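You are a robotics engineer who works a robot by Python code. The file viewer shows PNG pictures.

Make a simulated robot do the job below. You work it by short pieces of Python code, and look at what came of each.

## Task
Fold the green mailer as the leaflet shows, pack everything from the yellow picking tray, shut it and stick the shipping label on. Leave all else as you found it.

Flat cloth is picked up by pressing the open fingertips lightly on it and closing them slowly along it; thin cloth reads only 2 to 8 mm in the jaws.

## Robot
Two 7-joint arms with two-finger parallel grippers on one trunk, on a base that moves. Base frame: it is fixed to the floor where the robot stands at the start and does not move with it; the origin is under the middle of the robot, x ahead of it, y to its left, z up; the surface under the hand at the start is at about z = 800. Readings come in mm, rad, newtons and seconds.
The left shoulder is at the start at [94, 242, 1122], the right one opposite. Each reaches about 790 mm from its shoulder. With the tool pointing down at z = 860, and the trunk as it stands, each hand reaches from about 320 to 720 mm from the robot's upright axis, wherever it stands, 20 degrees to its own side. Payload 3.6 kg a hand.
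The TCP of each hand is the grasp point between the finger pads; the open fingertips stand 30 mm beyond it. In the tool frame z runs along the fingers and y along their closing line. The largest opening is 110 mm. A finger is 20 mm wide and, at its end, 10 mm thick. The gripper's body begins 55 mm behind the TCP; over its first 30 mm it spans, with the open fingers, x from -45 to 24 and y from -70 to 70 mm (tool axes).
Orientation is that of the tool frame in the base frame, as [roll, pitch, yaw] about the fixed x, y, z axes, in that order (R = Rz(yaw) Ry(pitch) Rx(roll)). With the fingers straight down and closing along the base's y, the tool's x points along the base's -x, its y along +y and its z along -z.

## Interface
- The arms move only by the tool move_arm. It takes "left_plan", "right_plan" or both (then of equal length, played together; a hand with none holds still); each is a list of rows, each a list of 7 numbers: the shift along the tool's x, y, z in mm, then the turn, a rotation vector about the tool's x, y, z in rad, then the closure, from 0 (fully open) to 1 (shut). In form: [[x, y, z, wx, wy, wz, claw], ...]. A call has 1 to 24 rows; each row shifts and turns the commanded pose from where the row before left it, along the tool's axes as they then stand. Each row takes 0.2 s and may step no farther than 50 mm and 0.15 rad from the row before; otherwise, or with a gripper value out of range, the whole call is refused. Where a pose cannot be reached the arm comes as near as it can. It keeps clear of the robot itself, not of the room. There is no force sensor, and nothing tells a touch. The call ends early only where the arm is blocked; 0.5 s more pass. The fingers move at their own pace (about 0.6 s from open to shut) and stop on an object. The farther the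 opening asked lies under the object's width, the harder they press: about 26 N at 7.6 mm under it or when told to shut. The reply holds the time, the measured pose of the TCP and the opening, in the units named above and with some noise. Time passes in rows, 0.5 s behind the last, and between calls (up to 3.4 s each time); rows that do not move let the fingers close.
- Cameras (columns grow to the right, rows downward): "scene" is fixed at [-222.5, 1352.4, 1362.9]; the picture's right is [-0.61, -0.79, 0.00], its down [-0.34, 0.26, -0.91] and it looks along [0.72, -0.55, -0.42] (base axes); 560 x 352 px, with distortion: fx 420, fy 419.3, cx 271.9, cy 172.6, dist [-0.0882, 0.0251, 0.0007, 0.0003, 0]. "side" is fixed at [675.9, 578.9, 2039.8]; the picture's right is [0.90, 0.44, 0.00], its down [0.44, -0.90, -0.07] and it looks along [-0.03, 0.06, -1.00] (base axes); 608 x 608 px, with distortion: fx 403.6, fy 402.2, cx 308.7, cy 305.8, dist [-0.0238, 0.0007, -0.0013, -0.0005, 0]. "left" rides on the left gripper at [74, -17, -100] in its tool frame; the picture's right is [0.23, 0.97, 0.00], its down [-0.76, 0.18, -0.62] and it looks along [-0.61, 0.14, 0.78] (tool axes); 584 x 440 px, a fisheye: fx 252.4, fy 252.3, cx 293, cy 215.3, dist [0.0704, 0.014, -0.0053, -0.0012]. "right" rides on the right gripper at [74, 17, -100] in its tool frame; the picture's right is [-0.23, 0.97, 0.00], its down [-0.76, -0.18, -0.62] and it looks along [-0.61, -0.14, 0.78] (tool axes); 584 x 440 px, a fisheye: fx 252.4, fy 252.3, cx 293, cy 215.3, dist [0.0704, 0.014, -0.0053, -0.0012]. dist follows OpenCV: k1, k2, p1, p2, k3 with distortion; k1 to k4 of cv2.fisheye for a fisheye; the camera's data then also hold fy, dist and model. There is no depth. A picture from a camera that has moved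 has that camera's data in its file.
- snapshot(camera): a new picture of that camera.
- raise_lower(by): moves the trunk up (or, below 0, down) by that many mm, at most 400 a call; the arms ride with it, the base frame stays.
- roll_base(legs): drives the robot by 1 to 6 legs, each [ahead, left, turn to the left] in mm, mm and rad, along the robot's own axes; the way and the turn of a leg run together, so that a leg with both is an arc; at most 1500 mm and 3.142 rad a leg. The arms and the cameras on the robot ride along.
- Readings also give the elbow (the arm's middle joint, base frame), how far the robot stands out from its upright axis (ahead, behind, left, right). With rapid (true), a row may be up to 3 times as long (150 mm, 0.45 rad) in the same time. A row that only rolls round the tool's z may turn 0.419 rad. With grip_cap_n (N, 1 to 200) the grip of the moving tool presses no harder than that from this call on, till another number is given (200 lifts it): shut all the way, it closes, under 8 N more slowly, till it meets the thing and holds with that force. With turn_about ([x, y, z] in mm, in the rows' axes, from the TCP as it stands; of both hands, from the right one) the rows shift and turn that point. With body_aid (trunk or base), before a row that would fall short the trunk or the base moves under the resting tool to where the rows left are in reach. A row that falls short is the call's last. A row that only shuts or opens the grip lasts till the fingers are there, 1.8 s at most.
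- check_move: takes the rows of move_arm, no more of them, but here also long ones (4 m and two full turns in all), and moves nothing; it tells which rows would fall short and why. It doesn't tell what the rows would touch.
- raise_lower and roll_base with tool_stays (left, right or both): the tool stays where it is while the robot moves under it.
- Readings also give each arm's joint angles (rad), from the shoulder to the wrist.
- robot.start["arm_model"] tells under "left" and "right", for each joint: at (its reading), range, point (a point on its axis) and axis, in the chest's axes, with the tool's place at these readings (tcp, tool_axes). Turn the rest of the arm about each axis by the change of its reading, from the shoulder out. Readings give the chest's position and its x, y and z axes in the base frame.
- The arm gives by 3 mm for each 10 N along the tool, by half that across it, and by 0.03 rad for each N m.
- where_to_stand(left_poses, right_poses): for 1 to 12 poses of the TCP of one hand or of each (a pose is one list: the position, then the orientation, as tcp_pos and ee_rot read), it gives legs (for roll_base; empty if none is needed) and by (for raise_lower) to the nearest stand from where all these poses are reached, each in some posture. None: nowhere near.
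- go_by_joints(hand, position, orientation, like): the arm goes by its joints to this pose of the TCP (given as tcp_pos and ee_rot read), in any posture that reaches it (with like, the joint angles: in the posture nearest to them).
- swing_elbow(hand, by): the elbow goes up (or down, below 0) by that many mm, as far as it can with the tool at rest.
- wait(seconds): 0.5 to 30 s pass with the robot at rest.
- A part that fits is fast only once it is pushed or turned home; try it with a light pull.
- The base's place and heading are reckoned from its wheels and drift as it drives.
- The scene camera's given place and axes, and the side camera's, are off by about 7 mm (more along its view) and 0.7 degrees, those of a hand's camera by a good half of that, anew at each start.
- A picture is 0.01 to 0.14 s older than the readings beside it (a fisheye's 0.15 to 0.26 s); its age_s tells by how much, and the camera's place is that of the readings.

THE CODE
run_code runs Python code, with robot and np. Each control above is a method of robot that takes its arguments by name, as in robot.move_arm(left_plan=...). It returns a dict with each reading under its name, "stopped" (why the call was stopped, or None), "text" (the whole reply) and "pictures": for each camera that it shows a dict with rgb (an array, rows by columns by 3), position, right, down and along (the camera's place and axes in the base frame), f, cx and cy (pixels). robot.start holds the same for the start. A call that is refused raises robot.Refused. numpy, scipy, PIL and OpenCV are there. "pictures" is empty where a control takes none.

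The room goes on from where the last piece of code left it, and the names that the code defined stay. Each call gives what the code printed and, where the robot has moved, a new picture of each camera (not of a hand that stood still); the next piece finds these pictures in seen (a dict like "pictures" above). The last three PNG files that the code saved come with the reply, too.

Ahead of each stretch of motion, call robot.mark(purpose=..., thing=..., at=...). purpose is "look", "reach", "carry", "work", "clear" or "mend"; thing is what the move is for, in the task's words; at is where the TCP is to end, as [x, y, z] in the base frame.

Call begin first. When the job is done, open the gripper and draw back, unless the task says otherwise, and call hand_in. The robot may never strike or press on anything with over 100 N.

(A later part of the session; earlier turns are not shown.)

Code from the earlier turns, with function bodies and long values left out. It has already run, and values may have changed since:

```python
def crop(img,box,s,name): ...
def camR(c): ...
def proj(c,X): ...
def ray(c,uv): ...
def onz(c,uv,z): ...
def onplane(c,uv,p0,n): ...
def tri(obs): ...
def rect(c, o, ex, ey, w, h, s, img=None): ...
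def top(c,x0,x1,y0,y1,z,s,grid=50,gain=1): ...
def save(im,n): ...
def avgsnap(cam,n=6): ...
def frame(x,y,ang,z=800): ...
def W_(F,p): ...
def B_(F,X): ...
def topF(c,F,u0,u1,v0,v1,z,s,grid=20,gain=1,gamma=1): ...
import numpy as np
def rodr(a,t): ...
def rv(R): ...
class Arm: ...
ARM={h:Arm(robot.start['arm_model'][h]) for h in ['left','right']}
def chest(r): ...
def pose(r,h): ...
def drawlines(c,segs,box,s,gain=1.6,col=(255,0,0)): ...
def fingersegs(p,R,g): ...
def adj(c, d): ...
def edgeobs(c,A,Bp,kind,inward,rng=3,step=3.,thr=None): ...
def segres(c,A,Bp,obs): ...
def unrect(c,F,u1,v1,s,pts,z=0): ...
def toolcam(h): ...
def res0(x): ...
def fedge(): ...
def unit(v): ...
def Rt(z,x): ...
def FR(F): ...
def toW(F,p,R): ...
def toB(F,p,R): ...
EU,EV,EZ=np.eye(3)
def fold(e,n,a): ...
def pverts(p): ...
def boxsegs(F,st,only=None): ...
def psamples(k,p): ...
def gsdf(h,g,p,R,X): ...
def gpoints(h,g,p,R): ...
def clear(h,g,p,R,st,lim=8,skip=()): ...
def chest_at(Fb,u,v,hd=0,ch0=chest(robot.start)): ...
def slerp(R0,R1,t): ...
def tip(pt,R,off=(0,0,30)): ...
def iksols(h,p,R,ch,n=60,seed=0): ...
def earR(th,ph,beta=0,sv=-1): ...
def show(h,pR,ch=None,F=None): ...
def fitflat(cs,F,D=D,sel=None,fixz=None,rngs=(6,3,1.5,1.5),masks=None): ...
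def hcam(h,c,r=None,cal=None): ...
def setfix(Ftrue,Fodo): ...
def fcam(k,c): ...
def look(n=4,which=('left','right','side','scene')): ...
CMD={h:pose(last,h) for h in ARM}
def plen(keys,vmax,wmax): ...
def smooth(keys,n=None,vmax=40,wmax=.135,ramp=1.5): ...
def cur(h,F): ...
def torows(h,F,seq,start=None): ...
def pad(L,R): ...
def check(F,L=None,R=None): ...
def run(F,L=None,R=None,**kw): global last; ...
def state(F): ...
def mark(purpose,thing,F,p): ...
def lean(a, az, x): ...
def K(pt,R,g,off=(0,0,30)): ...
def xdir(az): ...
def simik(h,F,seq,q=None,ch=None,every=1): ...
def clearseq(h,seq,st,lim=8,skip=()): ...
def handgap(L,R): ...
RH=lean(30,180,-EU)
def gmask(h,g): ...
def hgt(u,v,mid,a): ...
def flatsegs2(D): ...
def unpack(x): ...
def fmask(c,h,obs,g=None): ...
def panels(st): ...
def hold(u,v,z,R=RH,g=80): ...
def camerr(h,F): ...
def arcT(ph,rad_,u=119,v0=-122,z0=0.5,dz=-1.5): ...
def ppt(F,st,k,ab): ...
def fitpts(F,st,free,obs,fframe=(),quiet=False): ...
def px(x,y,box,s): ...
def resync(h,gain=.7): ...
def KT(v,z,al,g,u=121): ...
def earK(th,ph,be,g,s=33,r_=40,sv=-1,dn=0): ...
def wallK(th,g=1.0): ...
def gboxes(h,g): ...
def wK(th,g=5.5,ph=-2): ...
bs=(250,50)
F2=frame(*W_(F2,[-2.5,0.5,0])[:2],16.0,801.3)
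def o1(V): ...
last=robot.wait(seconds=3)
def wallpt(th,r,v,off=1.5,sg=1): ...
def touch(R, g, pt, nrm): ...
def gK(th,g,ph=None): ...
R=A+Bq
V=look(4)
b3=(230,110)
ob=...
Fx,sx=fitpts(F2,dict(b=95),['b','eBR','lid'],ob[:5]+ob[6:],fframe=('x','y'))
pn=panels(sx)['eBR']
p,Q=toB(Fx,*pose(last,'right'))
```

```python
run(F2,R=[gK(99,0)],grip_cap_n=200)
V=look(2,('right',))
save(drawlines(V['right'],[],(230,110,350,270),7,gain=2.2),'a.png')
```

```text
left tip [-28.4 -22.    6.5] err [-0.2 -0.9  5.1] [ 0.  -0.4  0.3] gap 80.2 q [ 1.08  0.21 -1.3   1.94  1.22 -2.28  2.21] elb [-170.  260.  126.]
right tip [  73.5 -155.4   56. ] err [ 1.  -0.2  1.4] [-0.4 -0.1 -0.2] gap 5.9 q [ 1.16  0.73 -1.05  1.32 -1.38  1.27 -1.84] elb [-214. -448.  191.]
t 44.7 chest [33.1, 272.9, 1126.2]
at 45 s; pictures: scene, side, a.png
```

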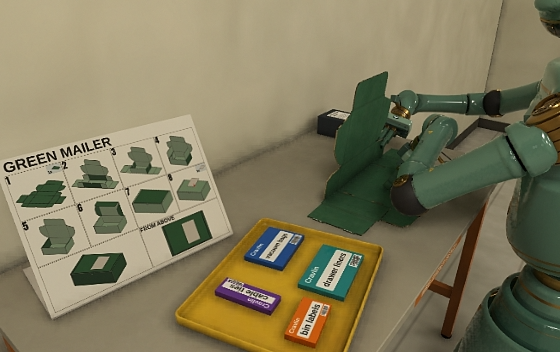

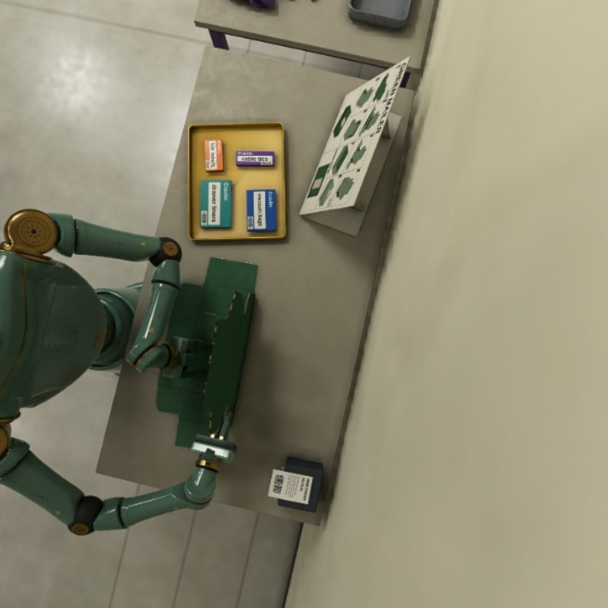

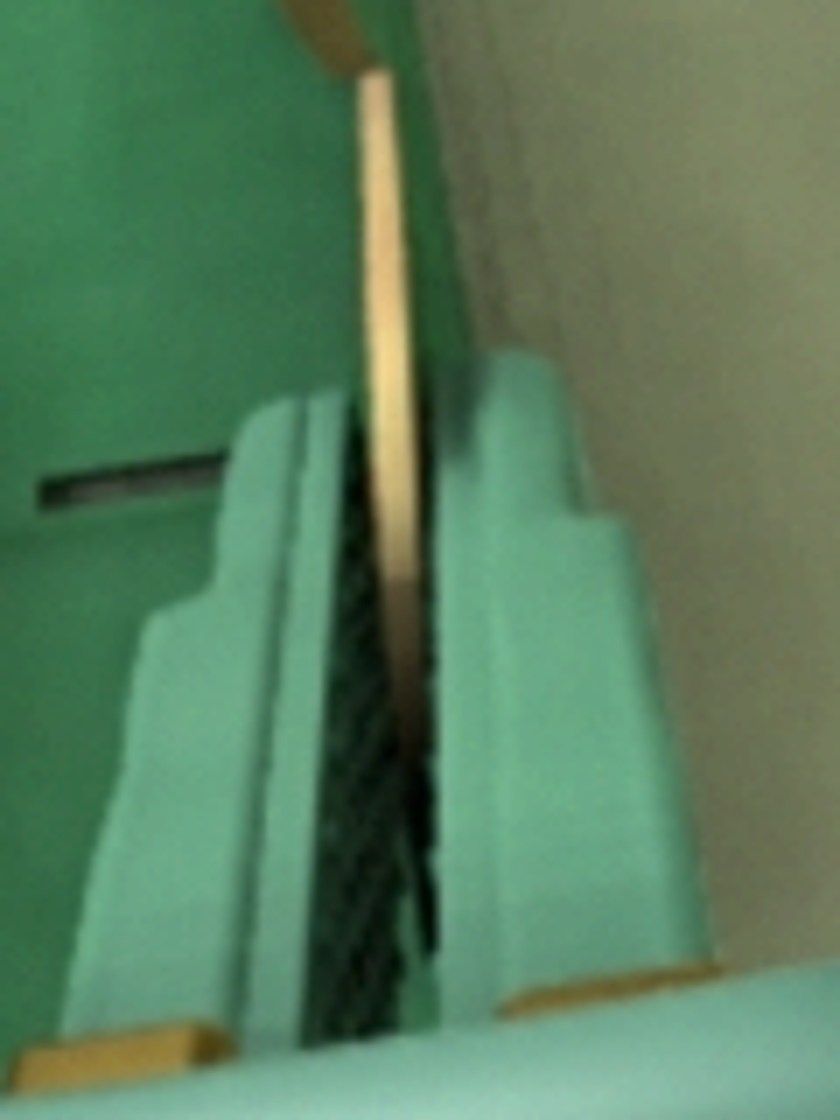

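```python
run(F2,R=[gK(99,11),gK(99,0)])
V=look(2,('right','scene'))
save(drawlines(V['right'],[],(230,110,350,270),7,gain=2.2),'a.png')
save(drawlines(V['scene'],boxsegs(F2,dict(b=99)),(250,50,480,260),5),'b.png')
```

```text
left tip [-28.4 -22.    6.5] err [-0.2 -0.9  5.1] [ 0.  -0.4  0.3] gap 80.2 q [ 1.08  0.21 -1.3   1.94  1.22 -2.28  2.21] elb [-170.  260.  126.]
right tip [  73.5 -154.9   56.4] err [0.9 0.2 1.7] [-0.2 -0.1 -0.3] gap 2.6 q [ 1.16  0.73 -1.04  1.32 -1.38  1.26 -1.85] elb [-211. -446.  190.]
t 46.0 chest [33.0, 272.9, 1126.2]
at 46 s; pictures: scene, right, side, a.png, b.png
```

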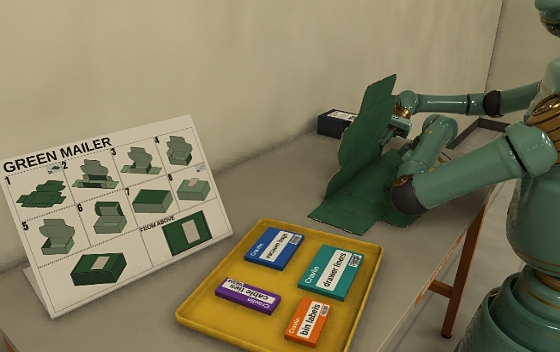

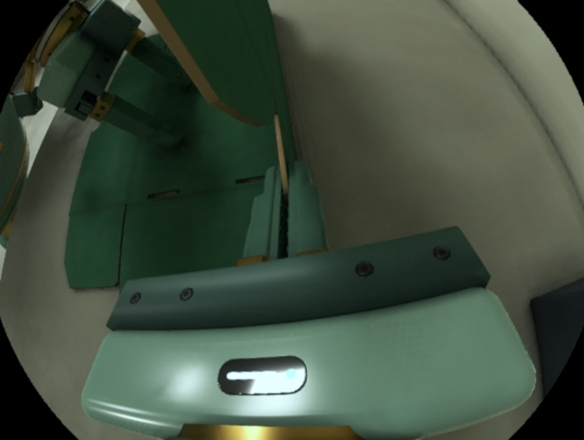

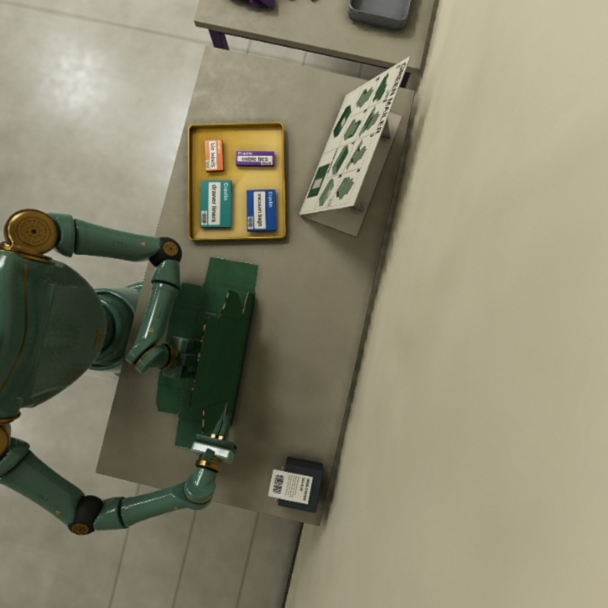

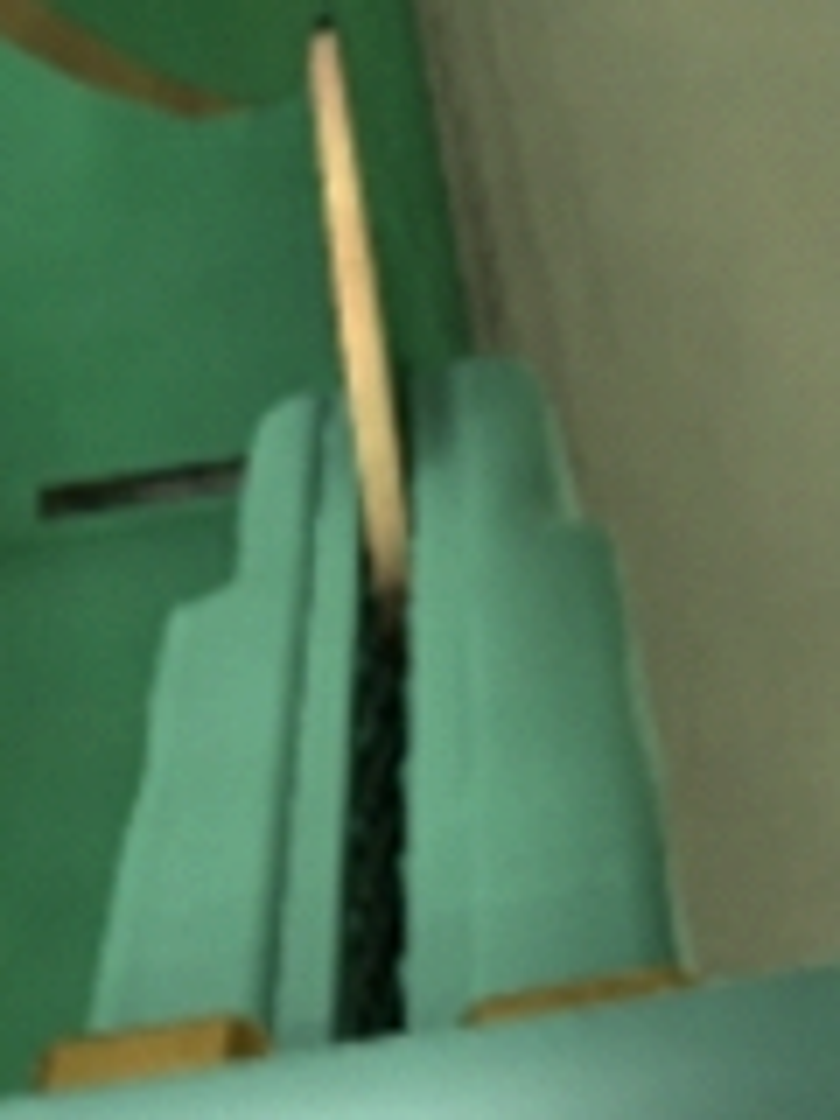

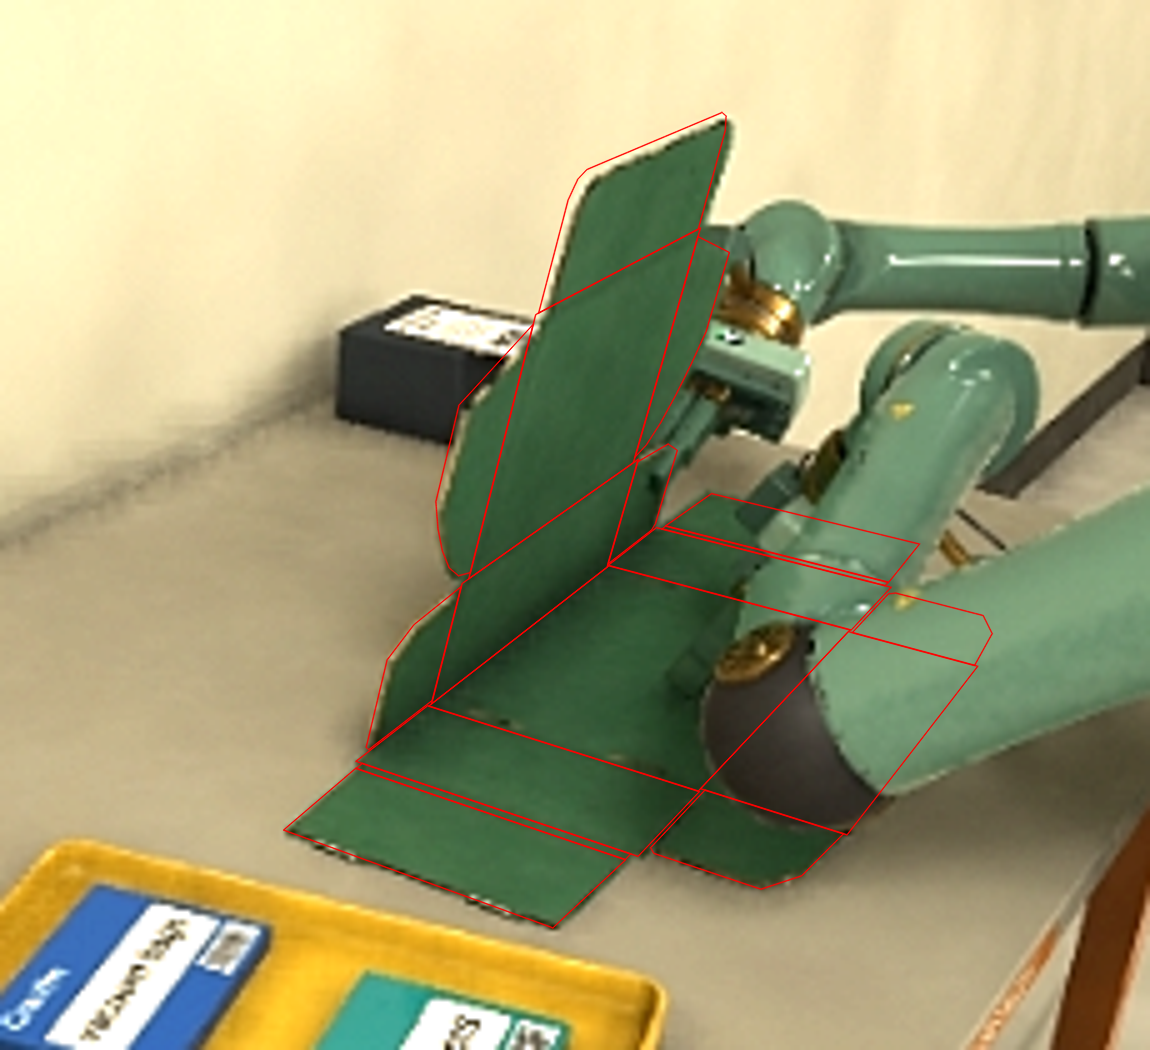

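```python
def armclear(h,F,seq,stf,lim=25,q=None):
    q=np.array(last[h+'_joint angles']) if q is None else q; ch=chest(last)
    for i,(p,R,g) in enumerate(seq):
        q,e,er,P=ARM[h].ik(*toW(F,p,R),q,ch,center=.15); a,b=B_(F,P[3]),B_(F,P[5]); o=[]
        for k,pn in panels(stf(i) if callable(stf) else stf).items():
            X=psamples(k,pn); t=np.clip((X-a)@(b-a)/((b-a)@(b-a)),0,1); d=np.linalg.norm(X-a-t[:,None]*(b-a),axis=1).min()-50
            if d<lim: o.append(f'{k}:{d:.0f}')
        if o or e>1: print(h,i,'forearm',o,round(e,1))
    return q
Rp=lean(33,55,EV); L0=cur('left',F2)
def pushK(th,off=1.5,r=62,v=70): return touch(Rp,0,wallpt(th,r,v,off),-fold(EU,EZ,th)[1])
keysL=[L0,K([-38,0,28],RH,70),K([-35,150,62],slerp(RH,Rp,.25),40),K([5,250,80],slerp(RH,Rp,.55),10),K([80,225,90],slerp(RH,Rp,.85),0),pushK(133,28,v=100),pushK(133,10)]
L=smooth(keysL,n=24,ramp=1.5)
thr=[99]*13+[101,105,110,115,120,125,129,132,133,133,133]
R=[gK(t,0) for t in thr]
clearseq('left',L[2:],lambda i:dict(b=thr[i+2]+1),18); armclear('left',F2,L,lambda i:dict(b=thr[i]+1)); check(F2,L,R); simik('left',F2,L,every=4); print(handgap(L,R))
```

```text
left 20 ['b:tip-:16']
left 21 ['b:tip-:10']
left 24 rows, max step 36.4 0.099
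right 24 rows, max step 6.2 0.087
every row is in reach
0 [ 1.1   0.23 -1.31  1.96  1.26 -2.29  2.23] 0.0 [-167.  266.  132.]
4 [ 1.17  0.66 -1.19  2.26  1.4  -2.01  1.84] 0.0 [-189.  392.  178.]
8 [ 1.08  1.09 -0.96  2.21  1.65 -1.53  0.93] 0.0 [-271.  490.  228.]
12 [ 1.16  1.07 -0.9   1.79  2.12 -1.65  0.19] 0.0 [-260.  487.  238.]
16 [ 1.39  0.7  -0.97  1.16  2.39 -2.08 -0.16] 0.0 [-169.  406.  241.]
20 [ 1.42  0.45 -1.03  1.03  2.41 -2.14 -0.21] 0.0 [-133.  336.  233.]
23 [ 1.38  0.33 -1.04  1.05  2.33 -2.08 -0.2 ] 0.0 [-128.  300.  216.]
[129, 144, 165, 191, 221, 251, 279, 305, 332, 357, 377, 389, 389, 385, 380, 375, 370, 360, 337, 305, 269, 237, 210, 202]
at 46 s; pictures: scene, side
```

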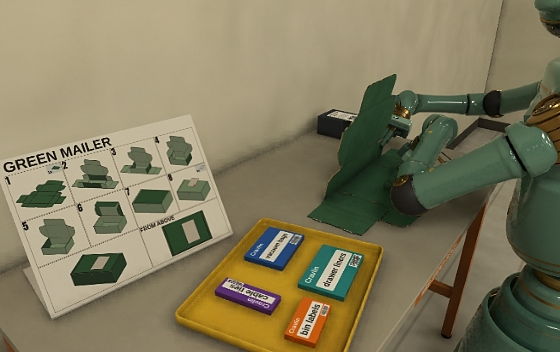

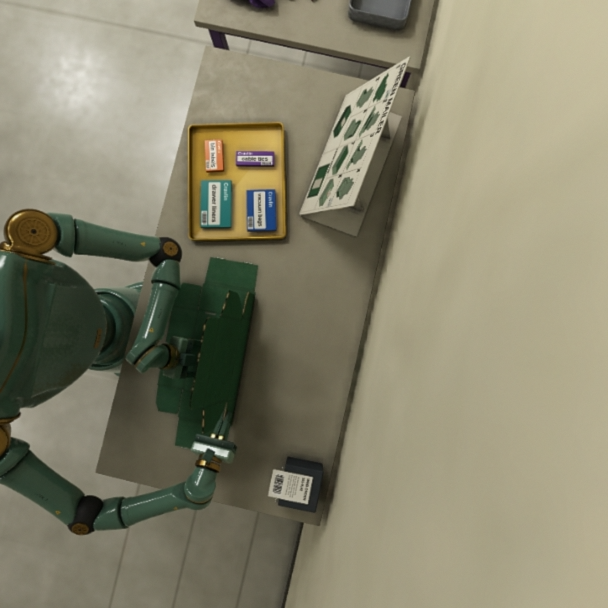

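```python
mark('work','green mailer',F2,L[-1][0])
run(F2,L,R)
V=look(4)
save(drawlines(V['scene'],boxsegs(F2,dict(b=133)),(250,70,480,260),5),'a.png')
save(drawlines(V['right'],boxsegs(F2,dict(b=133)),(0,0,460,310),3,gain=2),'b.png')
save(drawlines(V['left'],boxsegs(F2,dict(b=133)),(60,0,560,310),3,gain=2),'c.png')
```

```text
left tip [55.2 60.2 54.6] err [-0.6 -0.3  1.8] [ 0.2 -0.2  0.2] gap 0.2 q [ 1.31  0.3  -0.89  1.07  2.27 -2.19 -0.12] elb [-131.  295.  202.]
right tip [  42.9 -154.7   41.5] err [0.1 0.3 1.2] [ 0.1  0.2 -0.2] gap 2.5 q [ 0.81  0.86 -0.85  1.66 -1.34  0.8  -2.18] elb [-286. -481.  151.]
t 51.2 chest [33.2, 273.3, 1126.6]
at 51 s; pictures: scene, right, left, side, a.png, b.png, c.png
```

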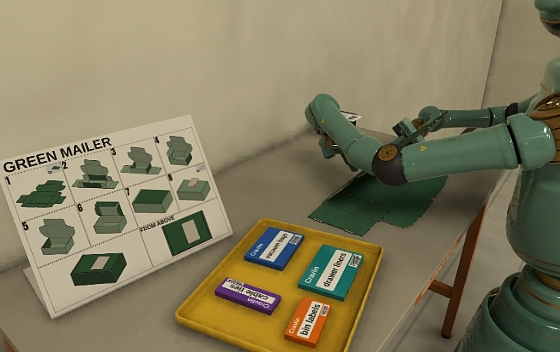

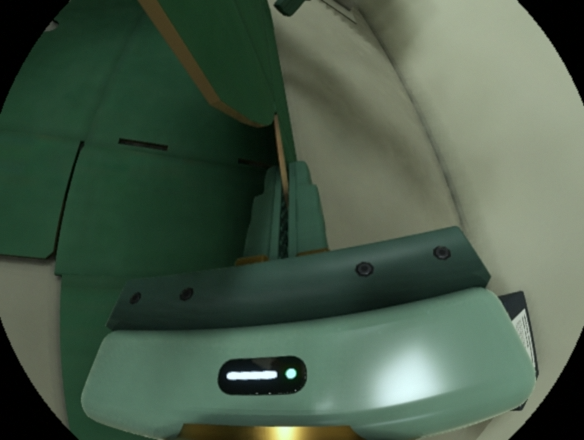

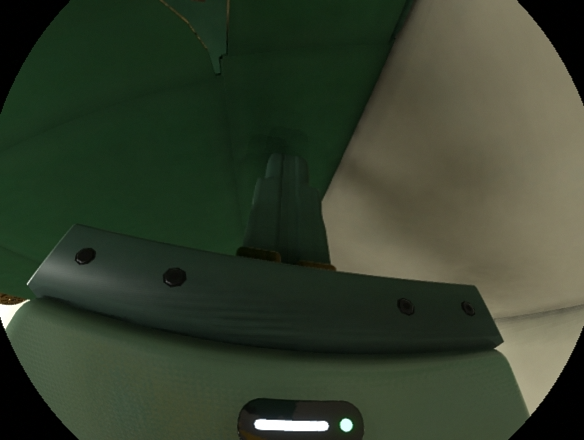

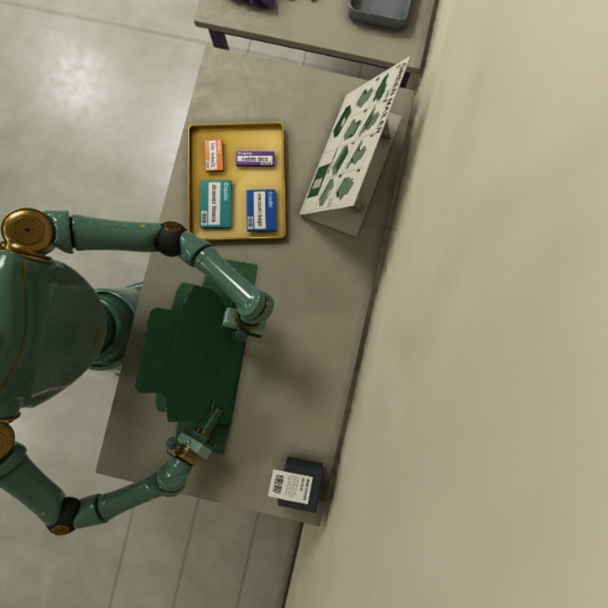

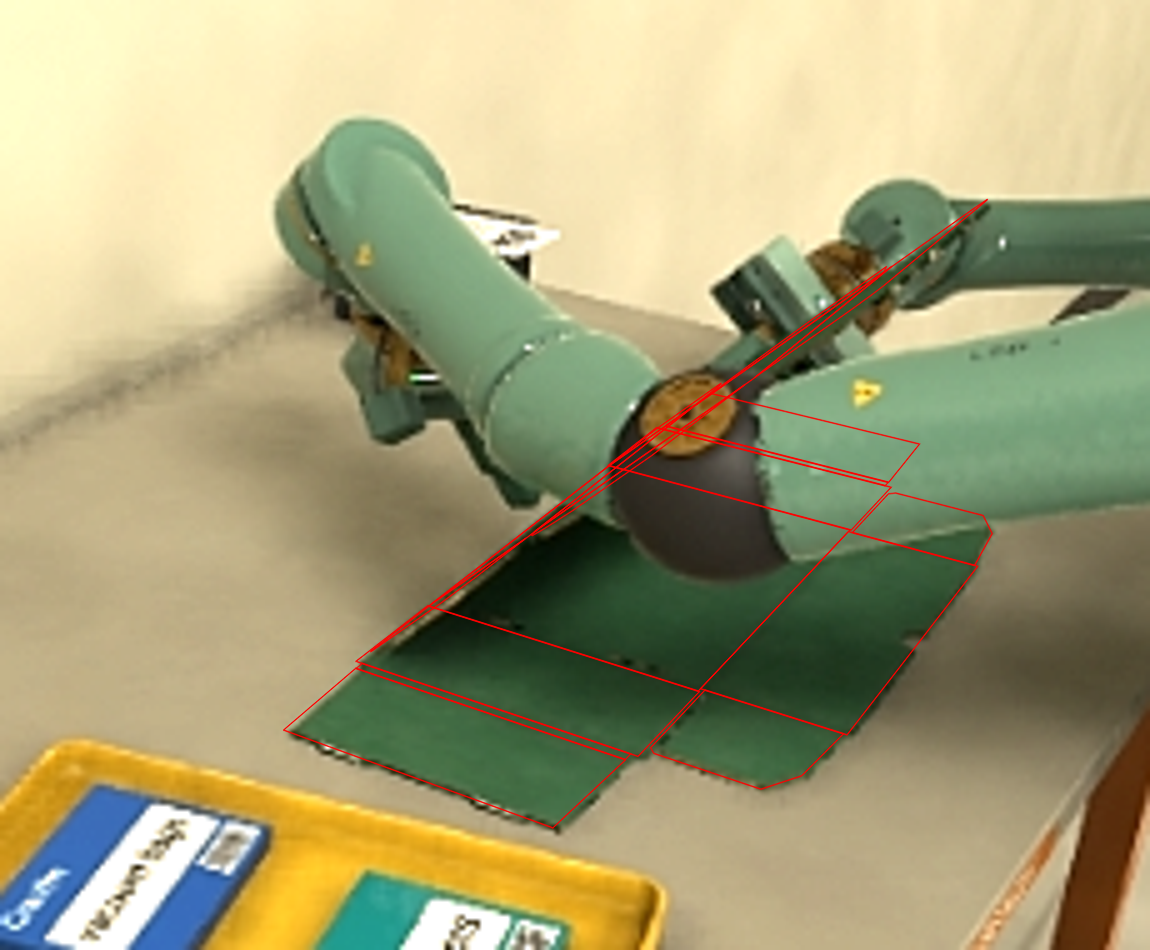

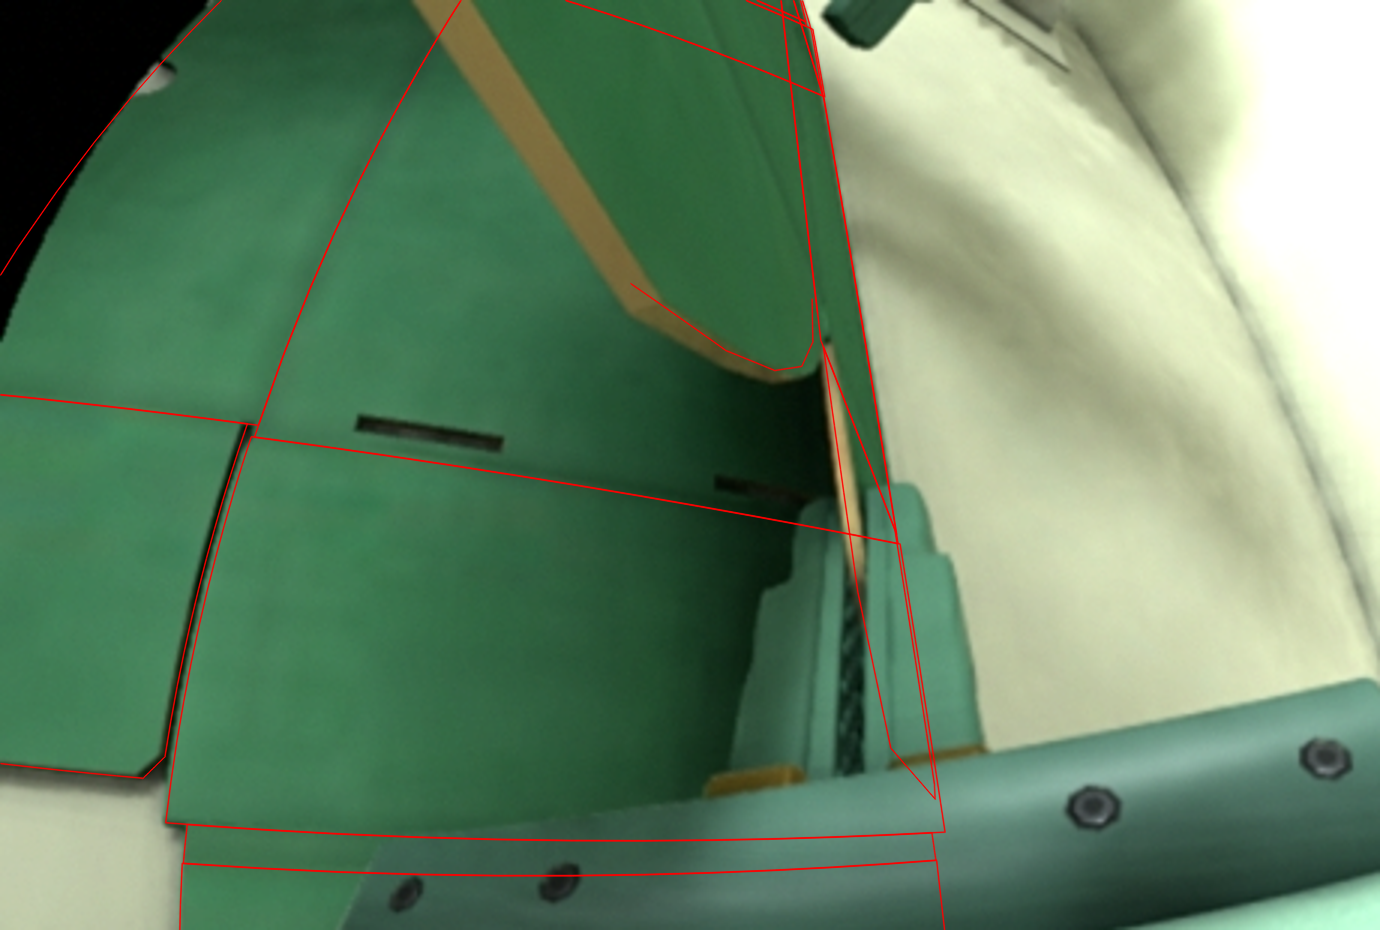

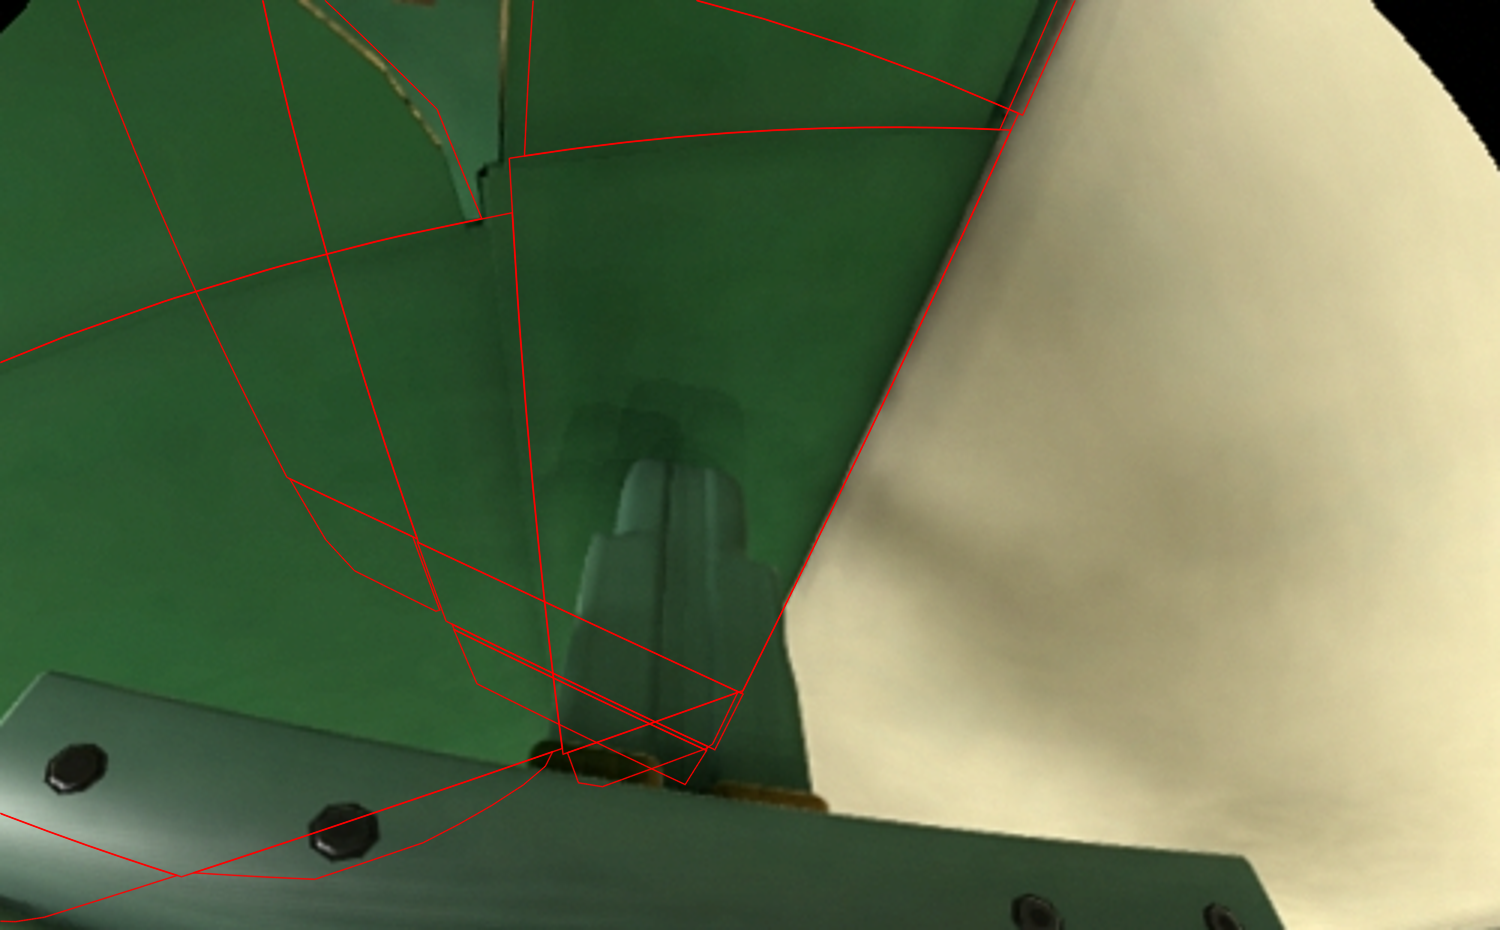

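```python
resync('left',.9)
def back(k,d): return (k[0]-k[1][:,2]*d,k[1],k[2])
def setg(k,g): return (k[0],k[1],g)
k133=gK(133,0)
R=[k133,k133,setg(k133,10),back(setg(k133,16),6),back(setg(k133,20),28),back(setg(k133,20),52),back(setg(k133,20),60)]
L=[pushK(133,3),pushK(134,1.2)]+[pushK(134,1.2)]*4+[pushK(t,1.5) for t in (136,142,150,158,165,171,175,177)]
clearseq('right',[R[-1]]*5,lambda i:dict(b=(133,145,155,165,178)[i]),12)
run(F2,L,R)
V=look(4)
save(drawlines(V['scene'],boxsegs(F2,dict(b=177)),(250,70,480,260),5),'a.png')
save(drawlines(V['right'],boxsegs(F2,dict(b=177)),(0,0,460,310),3,gain=2),'b.png')
```

```text
STOPPED time_s: 54.6
left_tcp_pos: [454.9, 487.5, 863.3]
left_ee_rot: [-2.787, 0.488, 1.942]
left_finger_gap: 0.2
left_joint angles: [1.201, 0.393, -0.883, 1.297, 2.248, -2.114, -0.075]
left_elbow: [214.5, 675.1, 974.0]
right_tcp_pos: [526.2, 187.0, 873.9]
right_ee_rot: [2.067, -0.688, 2.716]
right_finger_gap: 20.0
right_joint angles: [0.738, 1.011, -0.752, 1.73, -1.223, 0.873, -2.278]
right_elbow: [282.1, -171.2, 977.6]
left joints allow a turn about the tool's z of: [3.316, -3.665]
right joints allow a turn about the tool's z of: [6.283, -0.698]
trunk travel left (down, up): [-240.0, 523.0]
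robot x, y, heading: [-36.1, 256.3, 0.259]
stands out: [650.0, 291.0, 419.0, 572.0]
chest position: [33.1, 273.3, 1126.0]
chest axes: [[0.945, 0.2526, -0.2077], [-0.2582, 0.9661, 0.0001], [0.2007, 0.0536, 0.9782]]
stopped in row 14 (left hand): the arm was blocked; the commanded pose is now the measured one
left tip [18.4 61.9 37.2] err [ 6.5  0.9 25.8] [-1.4 -0.2  0.5] gap 0.2 q [ 1.2   0.39 -0.88  1.3   2.25 -2.11 -0.08] elb [-152.  323.  173.]
right tip [  23.5 -206.5   61.6] err [ 1.2  0.5 -0.6] [-0.1  0.2  0. ] gap 20.0 q [ 0.74  1.01 -0.75  1.73 -1.22  0.87 -2.28] elb [-320. -510.  176.]
t 54.6 chest [33.1, 273.3, 1126.0]
at 55 s; pictures: scene, right, left, side, a.png, b.png
```

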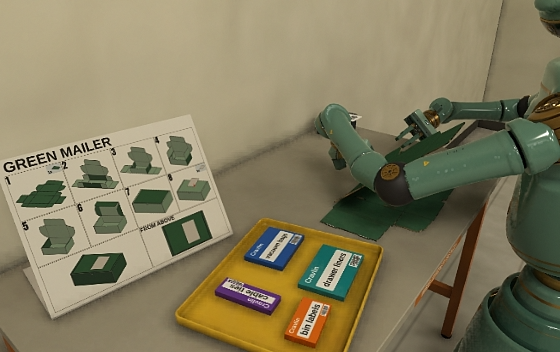

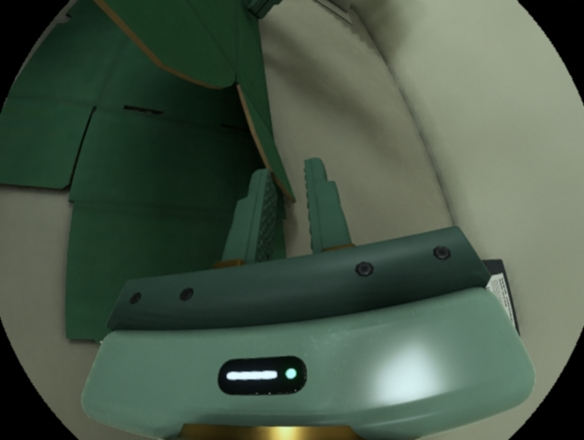

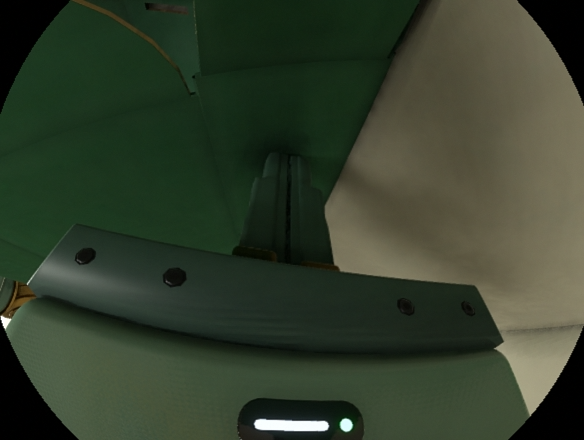

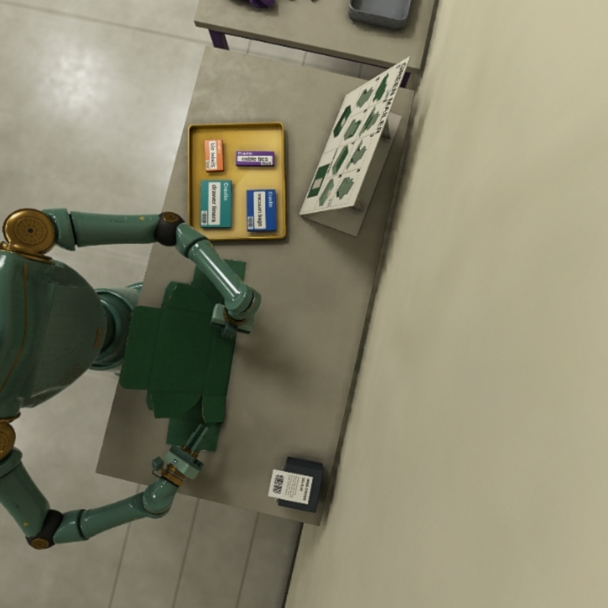

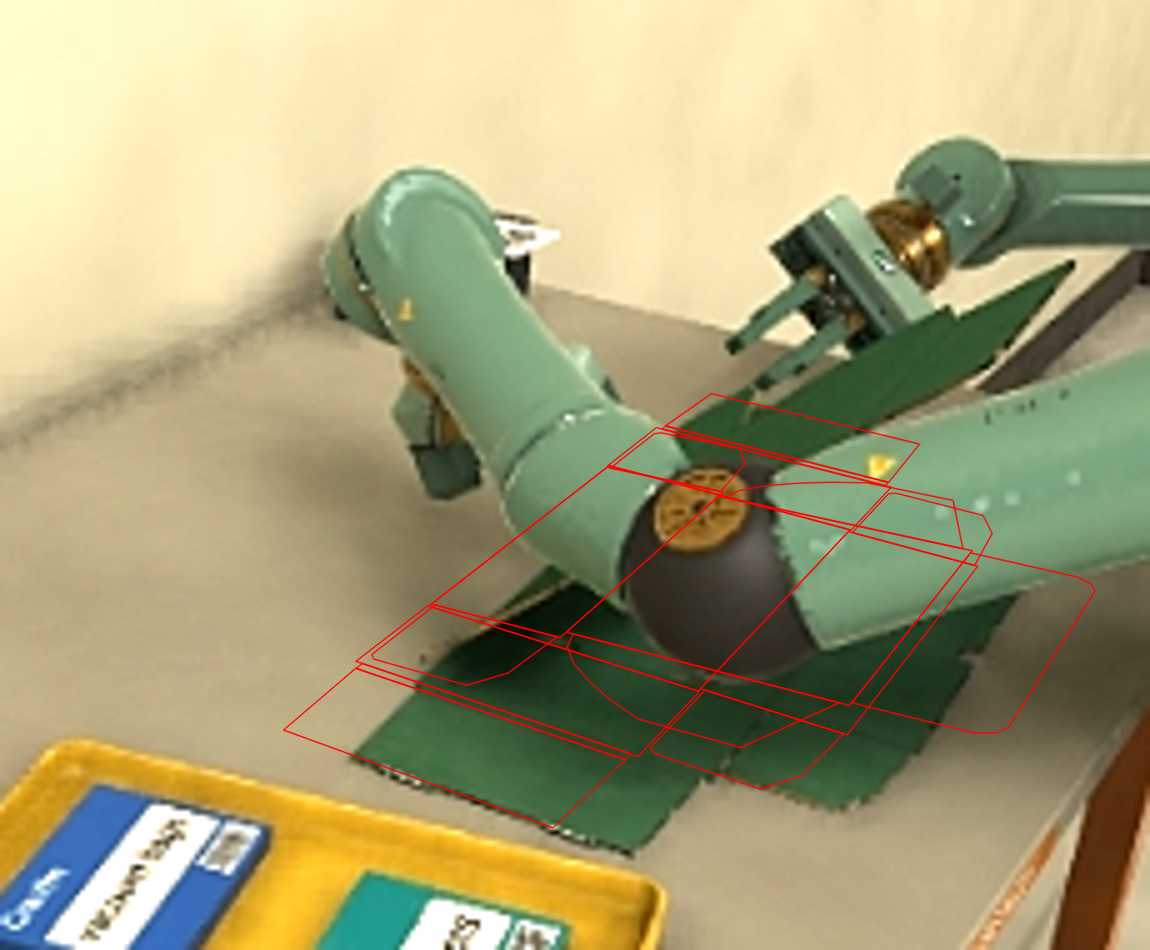

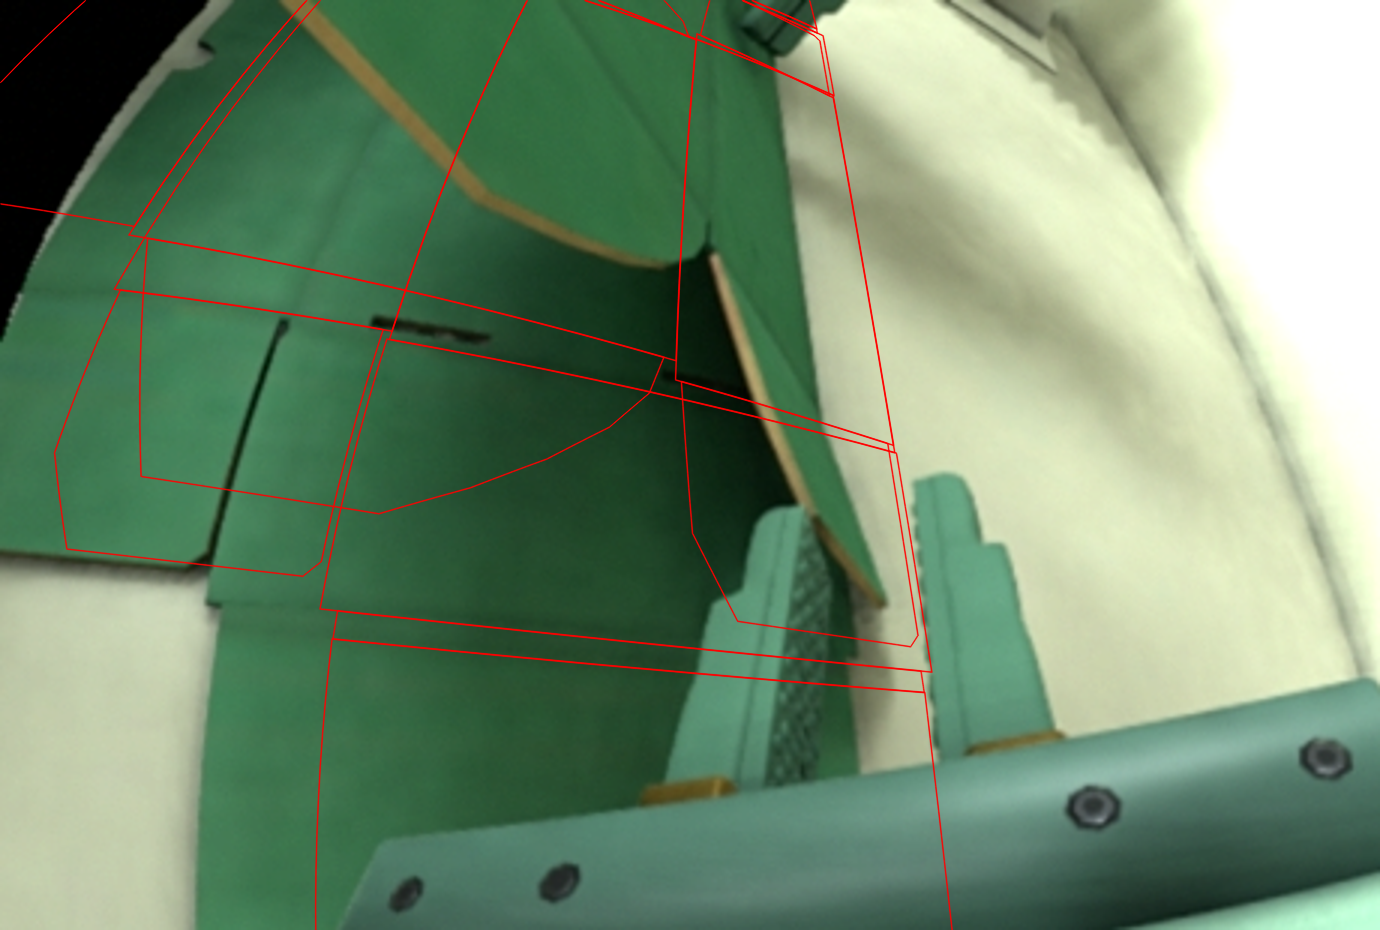

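```python
CMD['left']=pose(last,'left')
sel=lambda a,b: a[0]<80 and b[0]<80
Fg=frame(*W_(F2,[-32,0,0])[:2],16,801.3)
save(drawlines(V['side'],boxsegs(Fg,dict(b=140)),(100,240,290,490),5,gain=2.2),'a.png')
save(drawlines(V['right'],boxsegs(Fg,dict(b=140)),(0,0,460,310),3,gain=2),'b.png')
save(drawlines(V['left'],boxsegs(Fg,dict(b=140)),(60,0,560,310),3,gain=2.5),'c.png')
```

```text
at 55 s; pictures: a.png, b.png, c.png
```

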